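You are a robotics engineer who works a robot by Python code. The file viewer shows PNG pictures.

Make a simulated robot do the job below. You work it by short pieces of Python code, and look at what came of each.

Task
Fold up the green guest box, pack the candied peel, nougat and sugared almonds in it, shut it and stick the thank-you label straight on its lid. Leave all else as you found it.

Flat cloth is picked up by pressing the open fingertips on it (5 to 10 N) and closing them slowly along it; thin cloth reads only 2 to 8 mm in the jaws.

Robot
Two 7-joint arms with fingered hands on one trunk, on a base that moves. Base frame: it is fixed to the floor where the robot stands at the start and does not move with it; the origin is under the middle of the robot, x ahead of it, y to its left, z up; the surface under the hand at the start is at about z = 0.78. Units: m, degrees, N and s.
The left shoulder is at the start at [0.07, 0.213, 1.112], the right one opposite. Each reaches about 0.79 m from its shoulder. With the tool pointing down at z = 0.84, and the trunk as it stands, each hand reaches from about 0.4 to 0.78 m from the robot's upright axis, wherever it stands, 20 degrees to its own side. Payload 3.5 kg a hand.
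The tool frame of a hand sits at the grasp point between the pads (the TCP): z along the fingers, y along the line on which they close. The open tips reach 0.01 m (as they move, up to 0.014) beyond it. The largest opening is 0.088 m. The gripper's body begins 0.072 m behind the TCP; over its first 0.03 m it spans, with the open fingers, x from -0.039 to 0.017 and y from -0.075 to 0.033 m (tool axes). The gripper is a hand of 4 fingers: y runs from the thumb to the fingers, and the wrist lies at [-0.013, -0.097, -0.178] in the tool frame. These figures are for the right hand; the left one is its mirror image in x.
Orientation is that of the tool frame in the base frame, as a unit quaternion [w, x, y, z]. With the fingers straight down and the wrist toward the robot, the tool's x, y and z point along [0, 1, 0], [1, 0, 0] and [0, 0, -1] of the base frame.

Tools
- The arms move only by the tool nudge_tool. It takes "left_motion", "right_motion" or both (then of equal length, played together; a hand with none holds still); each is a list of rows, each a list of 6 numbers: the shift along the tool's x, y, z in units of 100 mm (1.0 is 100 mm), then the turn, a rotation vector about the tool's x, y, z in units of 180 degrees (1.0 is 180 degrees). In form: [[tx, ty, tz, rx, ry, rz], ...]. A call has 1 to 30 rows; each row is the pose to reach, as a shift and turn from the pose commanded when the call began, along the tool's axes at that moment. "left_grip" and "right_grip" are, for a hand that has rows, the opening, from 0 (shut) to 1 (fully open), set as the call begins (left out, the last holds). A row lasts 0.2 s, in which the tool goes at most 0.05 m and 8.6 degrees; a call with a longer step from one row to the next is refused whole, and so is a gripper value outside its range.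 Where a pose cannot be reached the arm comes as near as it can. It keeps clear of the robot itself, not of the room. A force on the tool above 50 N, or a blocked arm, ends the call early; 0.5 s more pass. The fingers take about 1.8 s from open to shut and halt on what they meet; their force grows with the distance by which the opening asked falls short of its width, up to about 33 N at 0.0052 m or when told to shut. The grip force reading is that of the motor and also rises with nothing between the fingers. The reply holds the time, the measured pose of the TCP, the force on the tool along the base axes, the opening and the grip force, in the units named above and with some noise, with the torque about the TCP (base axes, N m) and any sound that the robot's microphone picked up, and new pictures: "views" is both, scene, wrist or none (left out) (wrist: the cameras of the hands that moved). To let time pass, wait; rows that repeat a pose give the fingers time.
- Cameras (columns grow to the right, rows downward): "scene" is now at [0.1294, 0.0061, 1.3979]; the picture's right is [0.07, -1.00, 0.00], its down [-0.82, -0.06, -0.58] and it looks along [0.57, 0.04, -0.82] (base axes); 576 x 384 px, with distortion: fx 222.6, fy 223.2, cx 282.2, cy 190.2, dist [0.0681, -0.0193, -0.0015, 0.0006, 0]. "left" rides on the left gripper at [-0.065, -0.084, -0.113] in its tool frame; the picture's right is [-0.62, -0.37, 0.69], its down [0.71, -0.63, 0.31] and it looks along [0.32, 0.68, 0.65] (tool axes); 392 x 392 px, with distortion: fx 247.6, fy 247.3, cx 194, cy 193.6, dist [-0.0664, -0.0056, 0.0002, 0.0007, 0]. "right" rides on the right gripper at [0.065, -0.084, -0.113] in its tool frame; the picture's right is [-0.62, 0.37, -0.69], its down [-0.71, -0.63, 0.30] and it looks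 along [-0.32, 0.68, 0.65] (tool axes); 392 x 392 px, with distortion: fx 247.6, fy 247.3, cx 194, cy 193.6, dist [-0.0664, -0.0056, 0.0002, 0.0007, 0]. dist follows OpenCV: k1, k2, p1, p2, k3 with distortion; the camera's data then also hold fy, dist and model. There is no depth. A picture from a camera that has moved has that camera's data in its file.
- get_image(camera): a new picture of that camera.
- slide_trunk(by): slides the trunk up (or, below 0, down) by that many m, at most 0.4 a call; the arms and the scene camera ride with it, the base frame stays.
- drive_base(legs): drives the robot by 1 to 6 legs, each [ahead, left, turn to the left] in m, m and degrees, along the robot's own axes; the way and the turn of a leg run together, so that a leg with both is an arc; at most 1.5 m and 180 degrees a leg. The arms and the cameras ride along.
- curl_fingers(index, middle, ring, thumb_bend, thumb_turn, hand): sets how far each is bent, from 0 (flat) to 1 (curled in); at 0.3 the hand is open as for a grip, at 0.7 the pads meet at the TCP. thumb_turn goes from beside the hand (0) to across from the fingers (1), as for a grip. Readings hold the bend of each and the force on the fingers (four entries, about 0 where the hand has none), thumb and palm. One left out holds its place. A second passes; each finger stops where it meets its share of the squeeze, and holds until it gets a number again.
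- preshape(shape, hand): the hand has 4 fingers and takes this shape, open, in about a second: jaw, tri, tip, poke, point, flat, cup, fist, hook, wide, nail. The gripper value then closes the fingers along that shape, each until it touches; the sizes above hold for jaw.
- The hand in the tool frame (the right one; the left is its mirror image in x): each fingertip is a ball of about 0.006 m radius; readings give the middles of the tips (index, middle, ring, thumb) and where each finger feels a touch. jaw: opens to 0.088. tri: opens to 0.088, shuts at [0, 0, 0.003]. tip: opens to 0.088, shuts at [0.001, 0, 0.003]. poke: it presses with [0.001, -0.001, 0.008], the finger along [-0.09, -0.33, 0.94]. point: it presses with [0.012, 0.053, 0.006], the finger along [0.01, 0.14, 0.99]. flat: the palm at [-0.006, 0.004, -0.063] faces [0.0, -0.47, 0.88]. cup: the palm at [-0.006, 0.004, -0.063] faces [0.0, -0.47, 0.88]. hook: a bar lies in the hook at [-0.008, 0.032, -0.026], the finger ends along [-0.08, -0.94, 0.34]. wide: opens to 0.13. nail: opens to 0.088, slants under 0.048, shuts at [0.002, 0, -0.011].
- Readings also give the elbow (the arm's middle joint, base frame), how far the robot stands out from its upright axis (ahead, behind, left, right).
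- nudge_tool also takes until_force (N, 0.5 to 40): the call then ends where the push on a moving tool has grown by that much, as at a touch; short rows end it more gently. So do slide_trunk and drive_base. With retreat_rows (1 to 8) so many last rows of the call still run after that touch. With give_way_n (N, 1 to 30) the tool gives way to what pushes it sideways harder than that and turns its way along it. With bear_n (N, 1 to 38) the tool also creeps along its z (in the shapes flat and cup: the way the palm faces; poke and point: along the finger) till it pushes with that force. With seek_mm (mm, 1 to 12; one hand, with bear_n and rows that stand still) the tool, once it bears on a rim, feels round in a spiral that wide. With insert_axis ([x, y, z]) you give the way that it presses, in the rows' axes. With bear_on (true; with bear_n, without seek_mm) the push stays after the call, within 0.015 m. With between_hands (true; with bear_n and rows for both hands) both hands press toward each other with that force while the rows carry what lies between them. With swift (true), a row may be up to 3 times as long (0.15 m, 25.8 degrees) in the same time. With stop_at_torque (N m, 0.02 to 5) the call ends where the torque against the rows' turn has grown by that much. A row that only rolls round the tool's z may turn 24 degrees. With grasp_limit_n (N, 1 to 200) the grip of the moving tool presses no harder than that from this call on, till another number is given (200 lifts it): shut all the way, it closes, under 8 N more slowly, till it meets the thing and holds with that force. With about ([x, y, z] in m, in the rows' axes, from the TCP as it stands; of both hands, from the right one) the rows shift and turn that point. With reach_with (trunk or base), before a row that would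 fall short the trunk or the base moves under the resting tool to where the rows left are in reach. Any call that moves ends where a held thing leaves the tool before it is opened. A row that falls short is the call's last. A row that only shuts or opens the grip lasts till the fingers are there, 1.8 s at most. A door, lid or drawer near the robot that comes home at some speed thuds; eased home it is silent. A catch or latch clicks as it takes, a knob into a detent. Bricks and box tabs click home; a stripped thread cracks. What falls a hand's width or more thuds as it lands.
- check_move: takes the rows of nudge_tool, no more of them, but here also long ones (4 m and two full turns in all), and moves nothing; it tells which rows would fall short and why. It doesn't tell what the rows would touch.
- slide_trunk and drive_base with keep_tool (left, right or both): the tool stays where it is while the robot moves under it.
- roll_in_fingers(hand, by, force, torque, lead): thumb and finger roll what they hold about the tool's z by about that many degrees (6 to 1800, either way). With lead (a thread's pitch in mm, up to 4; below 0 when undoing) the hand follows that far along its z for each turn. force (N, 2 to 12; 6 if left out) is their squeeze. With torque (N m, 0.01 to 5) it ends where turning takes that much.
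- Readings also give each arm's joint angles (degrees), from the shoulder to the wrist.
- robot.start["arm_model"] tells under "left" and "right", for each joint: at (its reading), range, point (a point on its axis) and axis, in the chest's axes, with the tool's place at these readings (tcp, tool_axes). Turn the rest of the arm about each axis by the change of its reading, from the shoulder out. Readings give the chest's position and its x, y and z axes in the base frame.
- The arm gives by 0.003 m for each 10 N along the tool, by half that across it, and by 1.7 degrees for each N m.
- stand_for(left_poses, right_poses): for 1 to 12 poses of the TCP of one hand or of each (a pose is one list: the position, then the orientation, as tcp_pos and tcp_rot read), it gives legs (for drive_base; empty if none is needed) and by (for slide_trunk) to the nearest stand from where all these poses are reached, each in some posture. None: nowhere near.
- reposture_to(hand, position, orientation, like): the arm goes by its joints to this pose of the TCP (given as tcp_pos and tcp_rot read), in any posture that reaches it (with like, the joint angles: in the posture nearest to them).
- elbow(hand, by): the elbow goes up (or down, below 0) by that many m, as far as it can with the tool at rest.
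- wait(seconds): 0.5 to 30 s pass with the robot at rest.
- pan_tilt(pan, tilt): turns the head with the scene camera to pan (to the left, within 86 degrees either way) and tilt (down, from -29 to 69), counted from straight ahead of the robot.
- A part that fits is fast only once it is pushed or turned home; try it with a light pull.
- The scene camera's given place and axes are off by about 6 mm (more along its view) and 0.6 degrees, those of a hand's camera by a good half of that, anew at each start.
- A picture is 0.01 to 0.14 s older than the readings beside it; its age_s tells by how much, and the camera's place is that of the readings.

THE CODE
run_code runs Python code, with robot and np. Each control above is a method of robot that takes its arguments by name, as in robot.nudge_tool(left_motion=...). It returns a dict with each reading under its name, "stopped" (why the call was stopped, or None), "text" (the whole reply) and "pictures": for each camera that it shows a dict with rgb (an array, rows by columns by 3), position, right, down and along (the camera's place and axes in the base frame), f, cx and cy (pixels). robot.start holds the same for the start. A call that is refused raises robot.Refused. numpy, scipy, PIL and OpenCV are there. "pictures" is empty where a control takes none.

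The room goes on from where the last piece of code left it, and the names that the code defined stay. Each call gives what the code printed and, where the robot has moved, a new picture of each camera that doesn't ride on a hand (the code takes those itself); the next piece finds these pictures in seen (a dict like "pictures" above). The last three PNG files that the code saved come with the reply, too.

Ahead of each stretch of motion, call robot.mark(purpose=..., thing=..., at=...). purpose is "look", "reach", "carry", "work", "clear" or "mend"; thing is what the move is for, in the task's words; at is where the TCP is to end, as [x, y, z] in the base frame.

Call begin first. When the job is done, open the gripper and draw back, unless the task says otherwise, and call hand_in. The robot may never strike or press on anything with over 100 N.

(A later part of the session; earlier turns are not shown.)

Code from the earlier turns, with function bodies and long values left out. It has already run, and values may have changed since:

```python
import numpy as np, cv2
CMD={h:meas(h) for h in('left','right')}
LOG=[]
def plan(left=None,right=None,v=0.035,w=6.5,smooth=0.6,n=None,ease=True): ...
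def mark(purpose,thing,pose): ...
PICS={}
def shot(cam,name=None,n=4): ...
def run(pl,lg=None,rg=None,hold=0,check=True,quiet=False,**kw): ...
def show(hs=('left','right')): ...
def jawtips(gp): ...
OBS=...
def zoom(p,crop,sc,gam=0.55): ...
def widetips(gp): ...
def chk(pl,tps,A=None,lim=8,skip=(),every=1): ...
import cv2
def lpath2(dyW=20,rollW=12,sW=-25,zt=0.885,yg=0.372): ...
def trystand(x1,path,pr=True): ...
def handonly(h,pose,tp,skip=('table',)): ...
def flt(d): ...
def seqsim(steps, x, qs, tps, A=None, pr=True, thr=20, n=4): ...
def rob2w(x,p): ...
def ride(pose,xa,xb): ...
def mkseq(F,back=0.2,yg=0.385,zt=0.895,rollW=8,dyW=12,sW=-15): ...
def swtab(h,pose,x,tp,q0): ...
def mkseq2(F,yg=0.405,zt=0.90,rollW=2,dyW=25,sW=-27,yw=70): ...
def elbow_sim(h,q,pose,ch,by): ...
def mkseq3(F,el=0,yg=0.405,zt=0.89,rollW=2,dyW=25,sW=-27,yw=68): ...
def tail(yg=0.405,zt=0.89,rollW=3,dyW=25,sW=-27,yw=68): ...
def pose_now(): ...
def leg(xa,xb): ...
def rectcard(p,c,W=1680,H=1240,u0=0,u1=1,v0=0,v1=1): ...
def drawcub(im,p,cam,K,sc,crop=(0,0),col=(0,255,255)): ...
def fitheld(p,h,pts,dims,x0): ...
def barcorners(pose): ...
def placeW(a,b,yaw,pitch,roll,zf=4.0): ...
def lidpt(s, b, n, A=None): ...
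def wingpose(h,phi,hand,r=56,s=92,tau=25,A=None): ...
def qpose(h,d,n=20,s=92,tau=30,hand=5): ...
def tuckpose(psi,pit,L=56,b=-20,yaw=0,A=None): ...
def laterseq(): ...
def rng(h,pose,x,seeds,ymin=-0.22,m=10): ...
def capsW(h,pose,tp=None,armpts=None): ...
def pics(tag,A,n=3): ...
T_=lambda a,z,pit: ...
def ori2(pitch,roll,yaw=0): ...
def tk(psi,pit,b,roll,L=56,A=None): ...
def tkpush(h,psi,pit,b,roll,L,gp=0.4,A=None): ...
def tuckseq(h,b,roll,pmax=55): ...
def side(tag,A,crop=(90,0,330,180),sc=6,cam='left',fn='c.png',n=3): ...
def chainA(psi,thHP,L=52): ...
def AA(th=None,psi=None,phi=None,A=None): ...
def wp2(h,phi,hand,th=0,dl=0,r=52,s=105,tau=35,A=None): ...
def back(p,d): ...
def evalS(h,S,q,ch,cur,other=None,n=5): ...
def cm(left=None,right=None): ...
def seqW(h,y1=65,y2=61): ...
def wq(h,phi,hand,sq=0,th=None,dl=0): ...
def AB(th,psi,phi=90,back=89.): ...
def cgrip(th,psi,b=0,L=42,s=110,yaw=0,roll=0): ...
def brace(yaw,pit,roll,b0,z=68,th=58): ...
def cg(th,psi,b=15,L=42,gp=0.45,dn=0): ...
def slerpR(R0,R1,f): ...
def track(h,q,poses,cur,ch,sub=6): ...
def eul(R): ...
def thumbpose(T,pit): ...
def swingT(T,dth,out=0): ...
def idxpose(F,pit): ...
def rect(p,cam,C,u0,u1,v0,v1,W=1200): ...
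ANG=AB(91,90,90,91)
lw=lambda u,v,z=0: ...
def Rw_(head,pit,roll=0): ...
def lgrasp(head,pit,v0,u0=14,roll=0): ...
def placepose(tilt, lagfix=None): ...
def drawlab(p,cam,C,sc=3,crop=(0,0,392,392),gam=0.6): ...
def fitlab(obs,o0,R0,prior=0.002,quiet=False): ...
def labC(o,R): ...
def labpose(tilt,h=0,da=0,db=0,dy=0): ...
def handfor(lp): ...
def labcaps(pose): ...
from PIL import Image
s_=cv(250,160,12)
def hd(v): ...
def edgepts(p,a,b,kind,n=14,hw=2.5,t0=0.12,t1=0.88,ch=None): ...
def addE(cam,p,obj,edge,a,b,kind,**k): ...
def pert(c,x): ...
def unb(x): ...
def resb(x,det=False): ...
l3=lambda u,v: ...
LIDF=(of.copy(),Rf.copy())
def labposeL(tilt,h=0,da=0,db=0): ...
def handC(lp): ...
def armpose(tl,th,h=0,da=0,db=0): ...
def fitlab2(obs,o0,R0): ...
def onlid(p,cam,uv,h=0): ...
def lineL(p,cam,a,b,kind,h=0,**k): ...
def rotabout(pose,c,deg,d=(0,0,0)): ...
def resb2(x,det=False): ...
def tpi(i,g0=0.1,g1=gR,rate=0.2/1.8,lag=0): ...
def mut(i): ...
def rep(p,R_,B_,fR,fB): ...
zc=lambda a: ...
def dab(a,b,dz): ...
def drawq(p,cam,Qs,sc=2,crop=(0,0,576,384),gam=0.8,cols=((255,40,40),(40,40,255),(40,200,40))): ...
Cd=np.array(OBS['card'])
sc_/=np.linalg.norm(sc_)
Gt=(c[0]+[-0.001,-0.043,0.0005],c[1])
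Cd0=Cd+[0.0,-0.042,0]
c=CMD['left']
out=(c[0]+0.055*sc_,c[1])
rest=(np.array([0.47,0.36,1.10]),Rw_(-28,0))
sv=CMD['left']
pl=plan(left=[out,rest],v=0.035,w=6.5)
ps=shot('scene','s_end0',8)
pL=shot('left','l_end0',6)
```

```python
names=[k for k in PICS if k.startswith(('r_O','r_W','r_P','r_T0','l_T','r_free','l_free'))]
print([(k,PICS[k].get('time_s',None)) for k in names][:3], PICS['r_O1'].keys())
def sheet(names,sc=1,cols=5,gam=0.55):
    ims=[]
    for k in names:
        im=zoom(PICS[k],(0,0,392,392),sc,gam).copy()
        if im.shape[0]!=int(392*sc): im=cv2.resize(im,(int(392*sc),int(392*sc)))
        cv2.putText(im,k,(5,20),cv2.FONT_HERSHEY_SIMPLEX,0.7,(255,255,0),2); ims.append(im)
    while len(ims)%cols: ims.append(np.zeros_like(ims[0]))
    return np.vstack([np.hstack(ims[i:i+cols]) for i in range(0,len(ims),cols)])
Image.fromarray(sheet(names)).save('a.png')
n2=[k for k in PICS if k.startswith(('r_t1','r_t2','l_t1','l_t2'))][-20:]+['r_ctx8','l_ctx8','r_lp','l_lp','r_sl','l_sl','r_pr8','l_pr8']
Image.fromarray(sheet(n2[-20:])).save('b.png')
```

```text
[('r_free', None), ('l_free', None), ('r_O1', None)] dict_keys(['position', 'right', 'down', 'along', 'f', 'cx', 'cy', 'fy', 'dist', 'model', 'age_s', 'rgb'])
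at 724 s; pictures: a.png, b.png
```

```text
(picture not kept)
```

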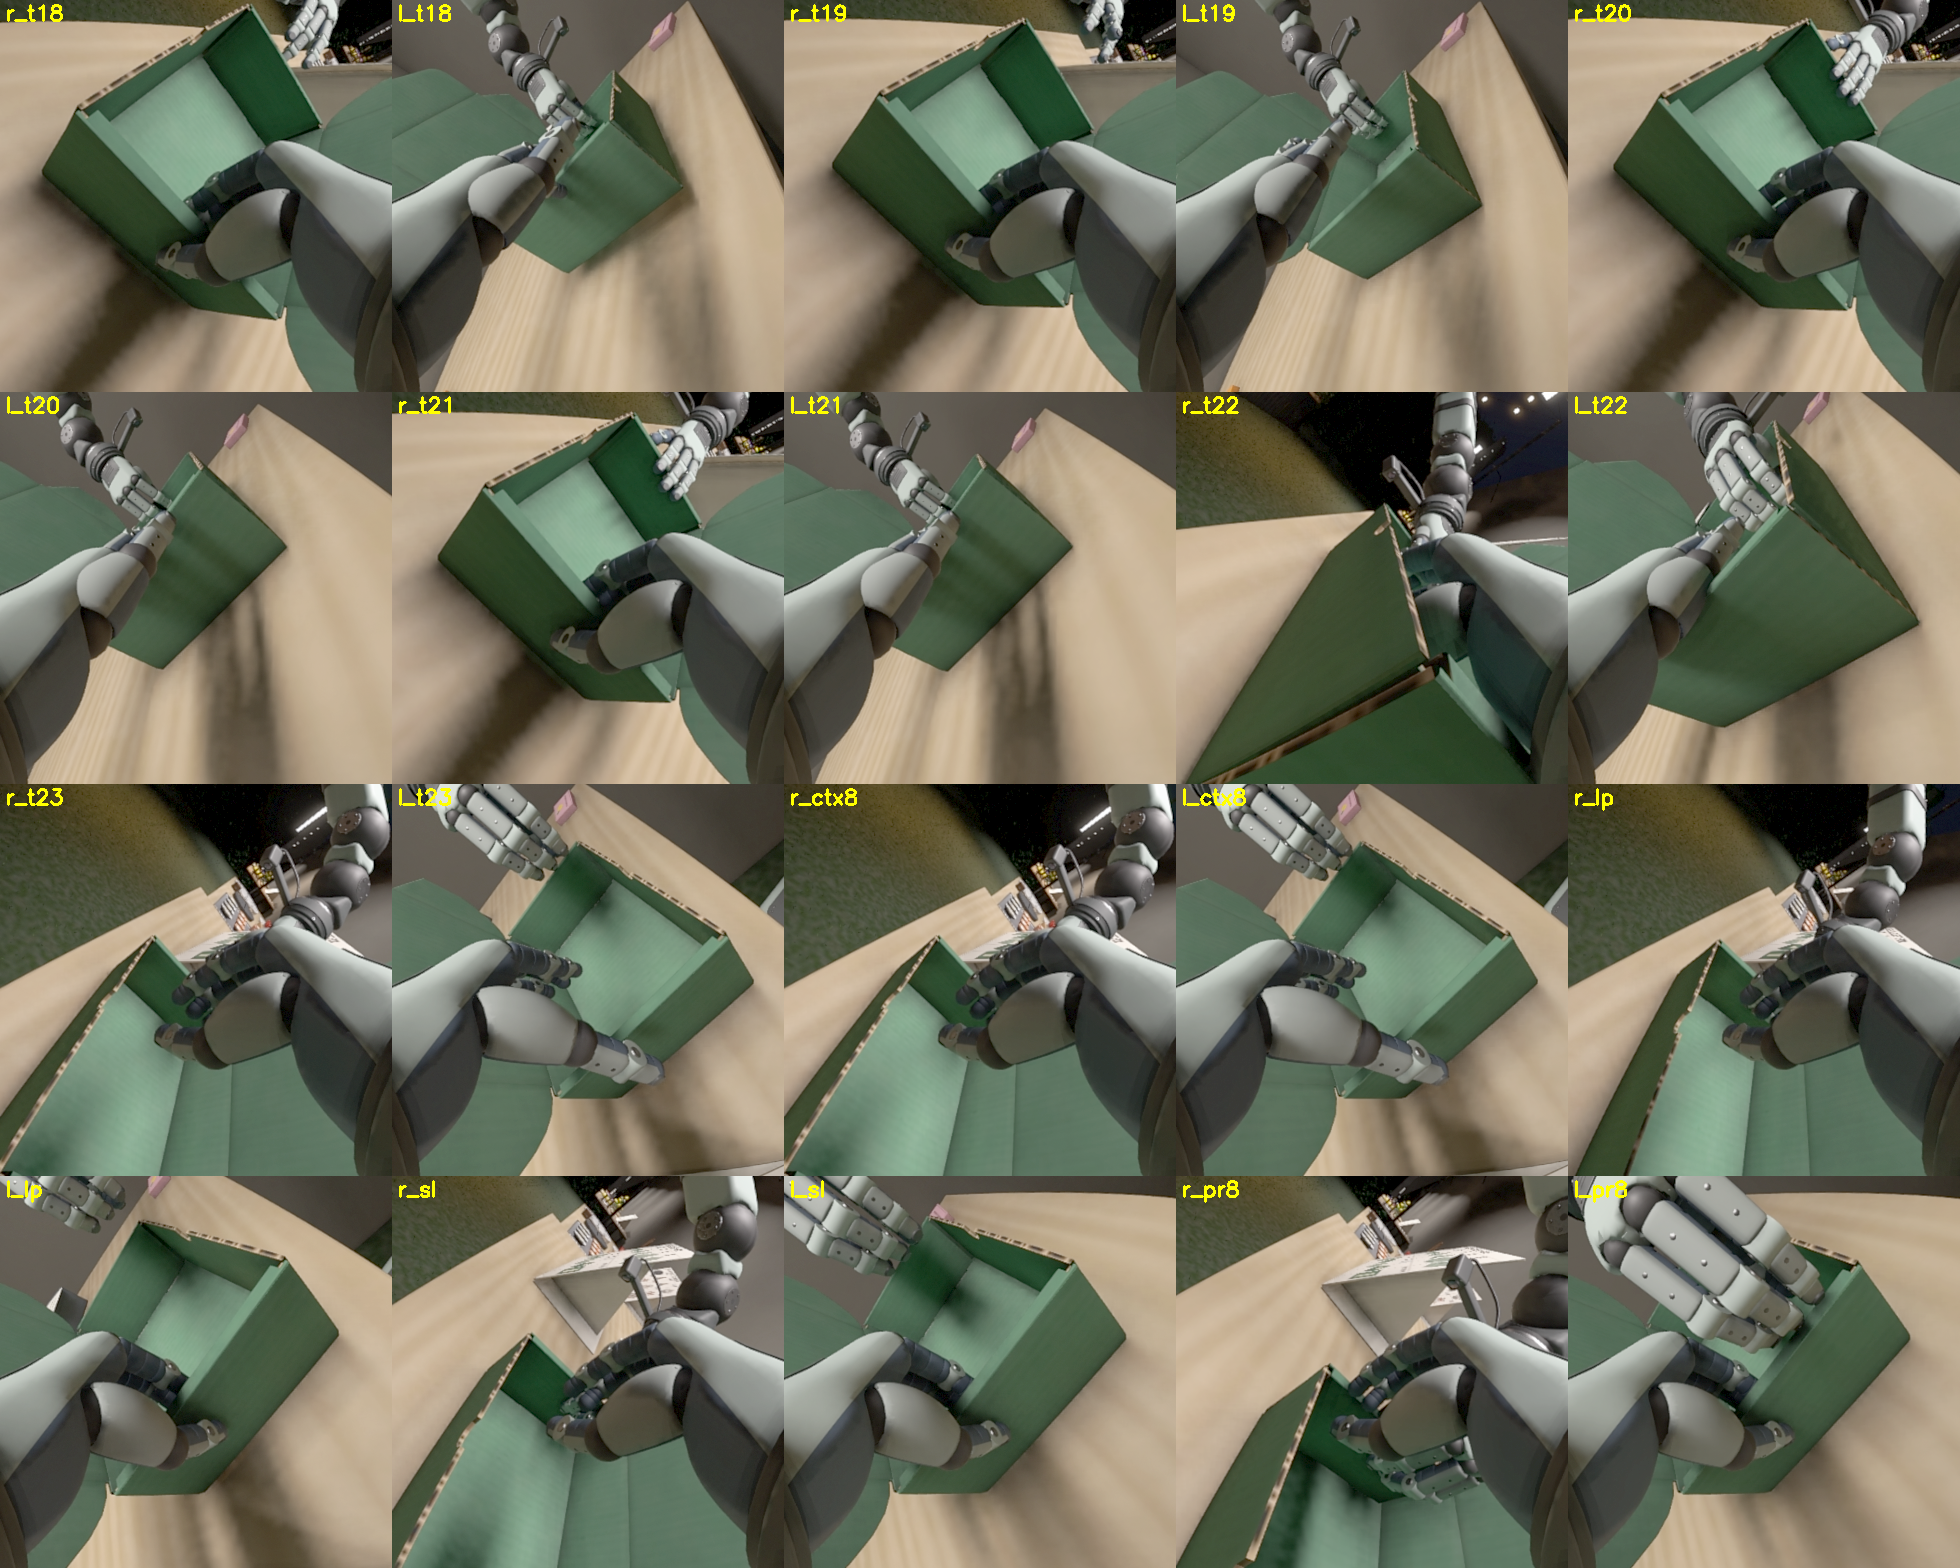

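```python
A_=[zoom(PICS['r_O5'],(70,90,240,260),5,0.45),zoom(PICS['r_W5'],(30,160,170,300),6,0.45)]
B_=[zoom(PICS['l_ctx8'],(110,50,280,220),5,0.6),zoom(PICS['r_W6'],(110,230,280,392),5,0.5)]
def hs(L):
    H=max(i.shape[0] for i in L); return np.hstack([np.pad(i,((0,H-i.shape[0]),(0,0),(0,0))) for i in L])
Image.fromarray(hs(A_)).save('a.png'); Image.fromarray(hs(B_)).save('b.png')
Image.fromarray(hs([zoom(PICS['r_t18'],(140,0,330,170),4.5,0.5),zoom(PICS['r_W7'],(0,0,140,140),5.5,0.5)])).save('c.png')
print(ANG)
for l in LOG:
    if 440<l['time_s']<530: print(l['time_s'],l.get('heard'),l['left_finger forces'],l['right_finger forces'],l['left_grip_width'],l['right_grip_width'])
```

```text
{'front': 88.7, 'back': 91, 'lid': 90, 'tuck': 90, 'wingL': 90, 'wingR': 90, 'eFL': 90.0, 'eFR': 90, 'eBL': 90.0, 'eBR': 89, 'sideL': 90, 'sideR': 90, 's1L': 88, 's1R': 88, 's2L': 91, 's2R': 92}
442.8 None [0.0, 19.7, 0.0, 0.0, 0.0, 0.0] [0.6, 0.0, 0.1, 0.1, 0.0, 0.0] 0.0272 0.0812
445.8 None [0.0, 18.8, 0.0, 0.0, 0.1, 0.0] [0.0, 1.7, 0.1, 0.1, 0.0, 0.0] 0.0279 0.0775
447.1 None [0.1, 18.9, 0.0, 0.0, 0.0, 0.1] [0.1, 1.4, 0.1, 0.0, 0.0, 0.1] 0.028 0.0691
448.4 None [0.0, 19.3, 0.0, 0.0, 0.1, 0.0] [0.9, 0.9, 0.0, 0.0, 3.9, 0.1] 0.028 0.0507
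449.4 None [0.0, 15.7, 0.0, 0.0, 0.3, 0.0] [0.3, 0.1, 1.3, 0.1, 1.4, 0.0] 0.028 0.0523
450.5 None [0.0, 15.2, 0.0, 0.0, 0.0, 0.0] [1.1, 1.2, 0.1, 0.0, 3.5, 0.1] 0.028 0.0441
451.6 None [0.0, 14.6, 0.1, 0.1, 1.6, 0.0] [1.9, 1.3, 0.0, 0.0, 2.2, 0.0] 0.026 0.0354
452.9 None [2.0, 11.2, 0.1, 0.0, 1.5, 0.0] [2.8, 1.1, 0.0, 0.1, 5.8, 0.0] 0.0294 0.0253
454.0 None [3.9, 8.5, 0.0, 0.0, 4.2, 0.1] [4.5, 3.6, 0.3, 0.0, 7.1, 0.1] 0.0255 0.0184
455.7 None [0.7, 10.8, 0.0, 0.0, 4.2, 0.0] [8.0, 4.3, 1.6, 0.0, 9.4, 0.1] 0.0271 0.0174
457.5 None [3.9, 10.6, 0.1, 0.1, 0.5, 0.1] [5.8, 3.1, 1.1, 0.0, 10.3, 0.0] 0.0272 0.0164
459.7 None [0.4, 7.9, 0.0, 0.1, 8.2, 0.0] [13.6, 7.6, 2.7, 0.1, 24.8, 0.0] 0.0268 0.0119
461.3 None [5.2, 8.4, 0.0, 0.1, 2.5, 0.0] [12.8, 7.6, 2.5, 0.0, 24.1, 0.0] 0.0269 0.012
462.8 None [3.1, 7.1, 0.0, 0.1, 7.0, 0.0] [5.9, 3.9, 0.4, 0.1, 5.6, 0.1] 0.0262 0.0155
465.1 None [7.3, 1.7, 0.1, 0.0, 6.3, 0.1] [15.0, 7.6, 3.3, 0.0, 28.0, 0.0] 0.0272 0.0094
466.5 None [0.0, 4.5, 0.0, 0.0, 10.7, 0.0] [16.5, 9.2, 2.7, 0.1, 28.0, 0.0] 0.0278 0.0084
469.0 click, click [0.0, 1.1, 0.0, 0.0, 0.0, 0.0] [6.1, 2.5, 1.9, 0.0, 10.5, 0.0] 0.0169 0.0086
471.7 None [0.1, 0.0, 0.0, 0.1, 0.0, 0.1] [6.4, 2.6, 1.8, 0.0, 10.3, 0.1] 0.0169 0.0086
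472.6 None [0.1, 19.1, 0.0, 0.1, 0.0, 0.1] [0.4, 0.1, 0.1, 0.1, 17.1, 0.0] 0.0806 0.0081
473.5 None [0.0, 0.0, 0.0, 0.1, 0.0, 0.0] [7.1, 1.9, 1.6, 0.0, 10.6, 0.0] 0.0 0.0088
474.9 None [0.0, 0.1, 0.0, 0.0, 0.0, 0.0] [8.4, 1.7, 1.5, 0.0, 10.5, 0.0] 0.0 0.0082
476.8 None [7.7, 4.6, 6.1, 0.0, 0.1, 0.0] [10.0, 1.5, 2.3, 0.0, 11.7, 0.0] 0.0 0.008
478.5 None [15.5, 6.2, 11.0, 0.0, 0.0, 0.0] [10.7, 0.8, 2.5, 0.0, 9.9, 0.0] 0.0 0.0083
483.1 None [0.0, 0.1, 0.0, 0.1, 20.1, 0.1] [0.1, 0.0, 0.0, 0.0, 0.1, 0.1] 0.0 0.0513
485.9 None [0.1, 0.0, 0.0, 0.0, 0.1, 0.0] [0.0, 0.0, 0.0, 0.0, 0.1, 0.1] 0.0 0.015
486.8 None [0.0, 0.0, 0.0, 0.1, 0.0, 0.1] [0.0, 0.1, 0.0, 0.1, 0.0, 0.0] 0.0839 0.015
489.1 None [0.0, 0.0, 0.1, 0.0, 0.0, 0.0] [0.0, 0.0, 0.0, 0.0, 0.0, 0.1] 0.0352 0.015
491.2 None [7.2, 3.5, 2.0, 0.0, 12.6, 0.1] [0.0, 0.0, 0.1, 0.1, 0.0, 0.1] 0.0031 0.015
494.3 None [7.8, 4.1, 0.9, 0.0, 12.8, 0.1] [0.1, 0.0, 0.1, 0.0, 0.1, 0.0] 0.0017 0.015
495.7 None [7.7, 4.0, 0.9, 0.0, 13.0, 0.0] [0.0, 0.0, 0.1, 0.0, 0.0, 0.1] 0.0017 0.015
497.2 None [7.8, 4.4, 0.9, 0.1, 13.2, 0.1] [0.7, 0.1, 0.0, 0.0, 0.0, 0.0] 0.0021 0.015
498.7 None [7.4, 4.2, 0.8, 0.1, 12.8, 0.1] [20.0, 0.0, 0.1, 0.0, 0.1, 0.1] 0.002 0.0173
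500.1 None [16.6, 7.6, 3.7, 0.0, 27.7, 0.1] [19.0, 0.0, 0.1, 0.1, 0.0, 0.0] 0.0 0.0172
501.7 None [16.9, 7.6, 3.6, 0.0, 28.3, 0.0] [0.0, 0.0, 0.0, 0.0, 0.0, 0.1] 0.0 0.0158
507.3 None [0.0, 0.1, 0.0, 0.0, 0.0, 0.0] [0.0, 0.0, 0.0, 0.0, 0.1, 0.0] 0.0309 0.0158
509.0 None [0.0, 0.1, 0.0, 0.1, 0.0, 0.0] [0.1, 0.0, 0.0, 0.0, 0.1, 0.0] 0.0309 0.0158
515.8 None [0.1, 0.0, 0.0, 0.1, 0.1, 0.0] [0.0, 0.0, 0.0, 0.0, 0.0, 0.0] 0.0309 0.0158
517.6 None [0.1, 0.0, 0.0, 0.1, 0.1, 0.0] [0.0, 0.0, 0.0, 0.0, 0.0, 0.0] 0.0309 0.0158
521.4 None [0.0, 0.0, 0.0, 0.0, 0.0, 0.0] [0.0, 0.1, 0.0, 0.0, 0.0, 0.1] 0.0309 0.0726
523.3 None [0.0, 0.0, 0.1, 0.0, 0.0, 0.0] [0.1, 0.0, 0.1, 0.1, 0.1, 0.0] 0.0309 0.0726
524.8 None [0.0, 0.0, 0.0, 0.0, 0.1, 0.0] [1.1, 0.0, 0.0, 0.0, 1.4, 0.0] 0.0309 0.053
526.5 None [0.1, 0.0, 0.1, 0.0, 0.0, 0.0] [8.4, 4.9, 1.7, 0.0, 14.9, 0.0] 0.0309 0.0484
at 724 s; pictures: a.png, b.png, c.png
```

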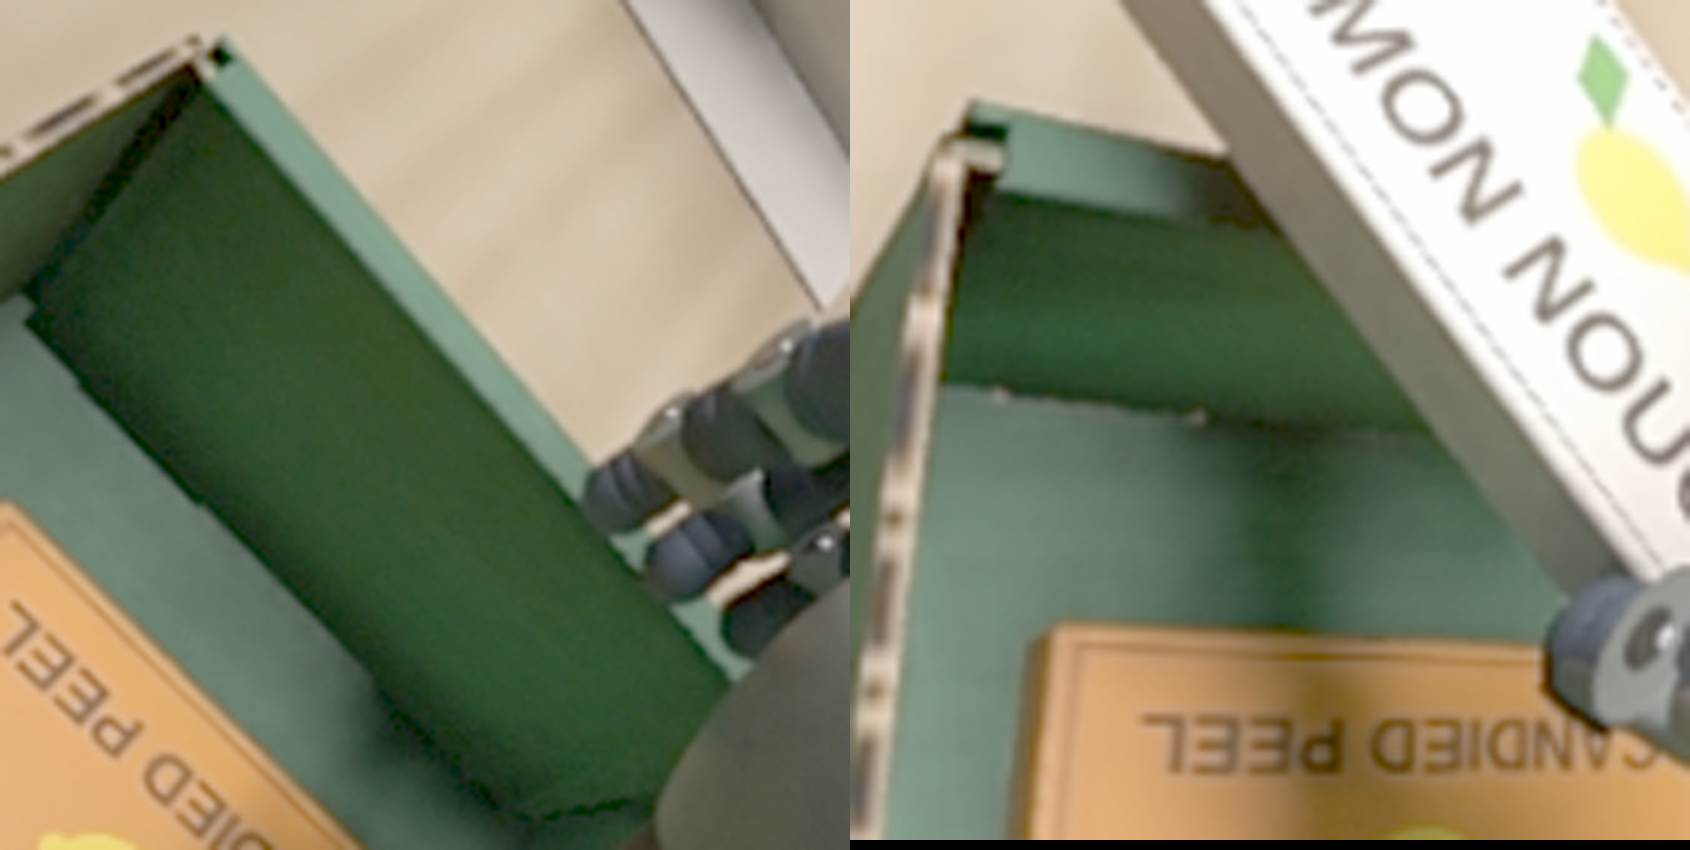

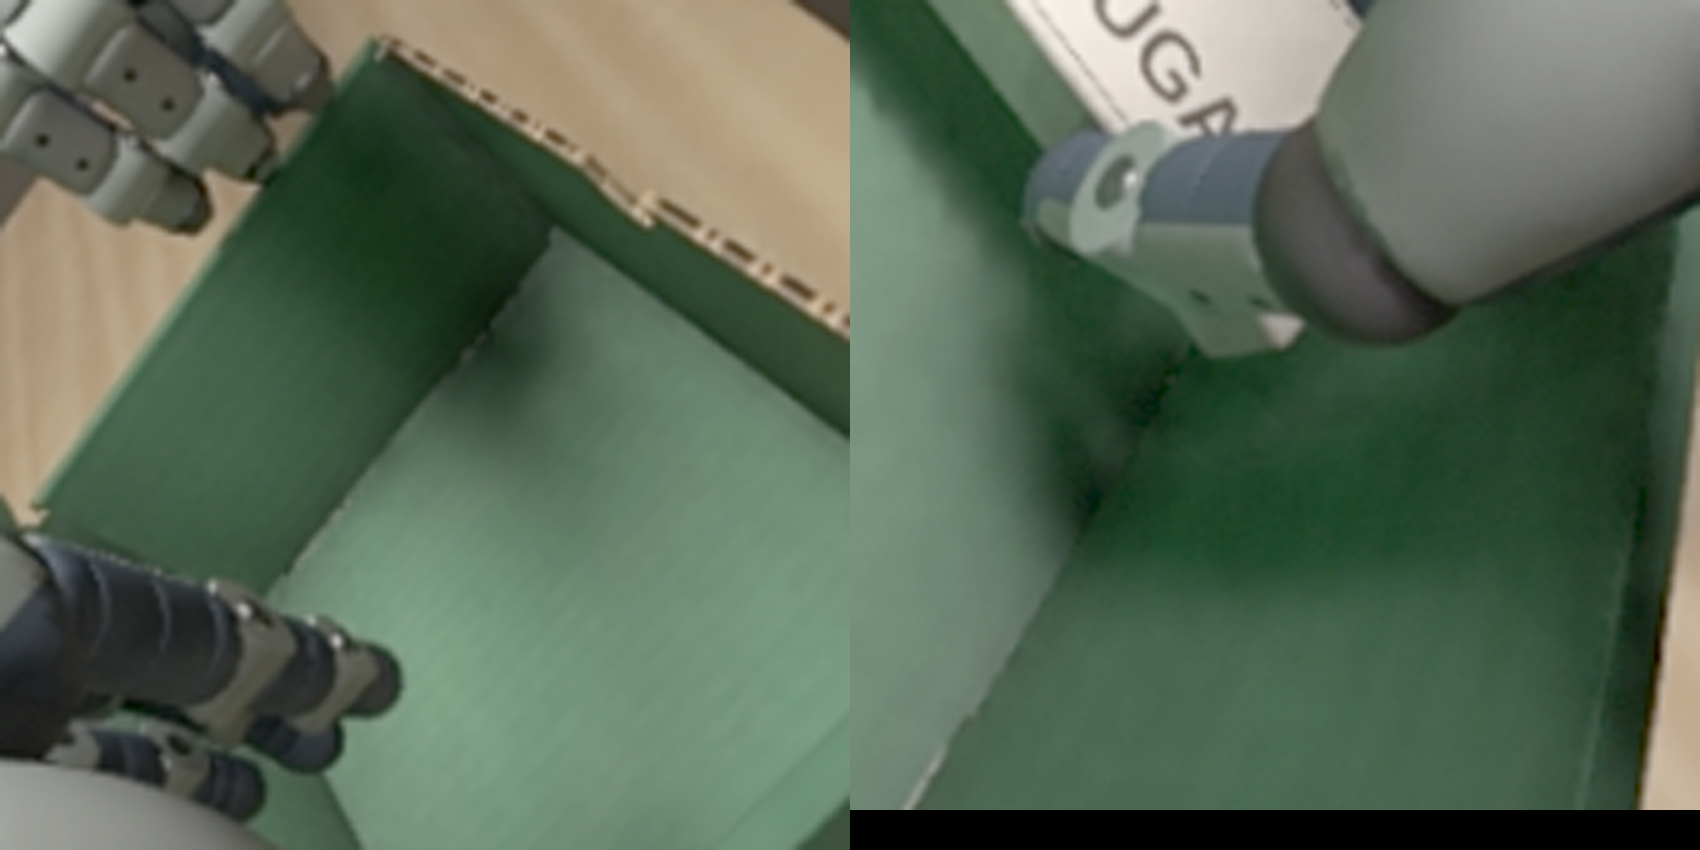

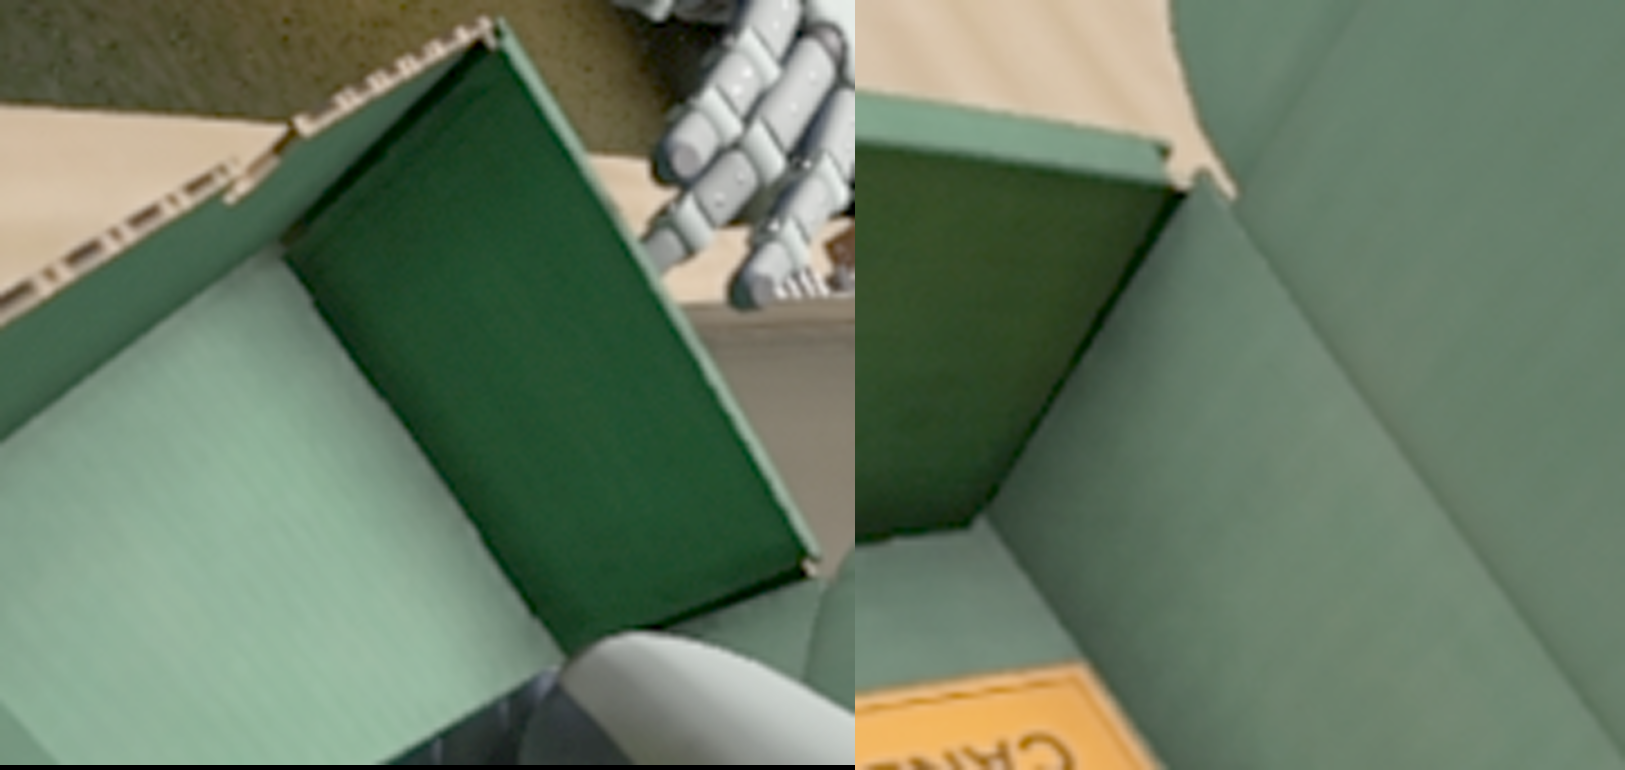

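```python
ps=shot('scene','s_end1',10)
print('frame L',lineL(ps,'scene',s_(203,635),s_(170,176),'ridge',hw=1.8),'label L',lineL(ps,'scene',s_(592,565),s_(498,176),1,h=.5,hw=1.5))
print('frame T',lineL(ps,'scene',s_(172,176),s_(480,150),'ridge',hw=1.8),'label B',lineL(ps,'scene',s_(915,520),s_(592,565),1,h=.5,hw=1.5,n=8))
Q=onlid(ps,'scene',[s_(592,565),s_(915,520),s_(790,138),s_(498,176)],.5); print(Q.round(1),Q.mean(0).round(1))
of,Rf=LIDF
Image.fromarray(rect(ps,'scene',(of,-Rf[:,1],Rf[:,0]),-0.135,0.135,-0.095,0.095,W=900)).save('a.png')
show()
```

```text
frame L (array([ -3.6, 101.6,   0. ]), np.float64(0.17)) label L (array([-2.2, 16. ,  0.5]), np.float64(4.21))
frame T (array([66.6, 62.3,  0. ]), np.float64(-89.1)) label B (array([-54.8, -26.3,   0.5]), np.float64(93.85))
[[-56.9  11.6   0.5]
 [-51.9 -64.5   0.5]
 [ 62.6 -56.3   0.5]
 [ 57.2  19.4   0.5]] [  2.8 -22.4   0.5]
t 723.9 stopped: None
  !! ['stops so far: 1']
  left tcp [-12.2 240.9 319.6] err [ 3.3  0.1 -0.4] F [0.3 0.2 0.7] mF None w 0.0629 ff [0.0, 0.0, 0.0, 0.0, 0.0, 0.0] q [152.  30.  51. 104.  46. -22. -36.] elb [0.19 0.6  1.33]
     tips [[18.5, 221.7, 315.3], [24.6, 234.0, 315.4], [31.1, 246.8, 319.2], [-47.2, 256.7, 317.1]] touch None
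  right tcp [ 136.6 -160.2  192.9] err [ 1.6 -2.2 -2.1] F [-0.2  0.1  0.2] mF None w 0.09 ff [0.0, 0.0, 0.1, 0.0, 0.1, 0.0] q [  84.   64.   62.  103.  -48.   29. -106.] elb [ 0.16 -0.21  1.07]
     tips [[161.5, -151.6, 236.4], [163.6, -165.3, 237.8], [164.6, -180.2, 238.3], [113.6, -163.4, 147.4]] touch None
at 724 s; pictures: a.png
```

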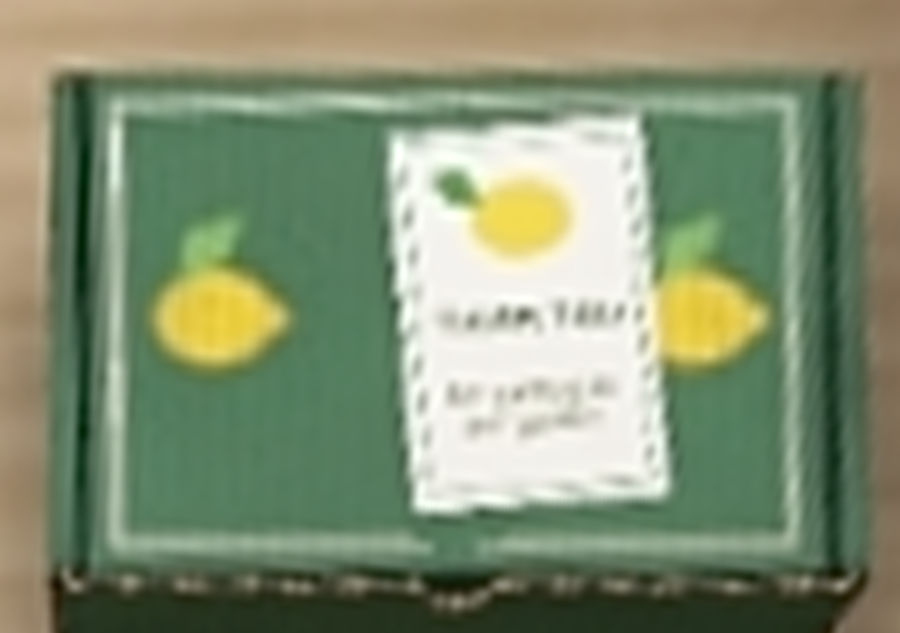

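Request:
hand_in()

```text
Handed in.
```

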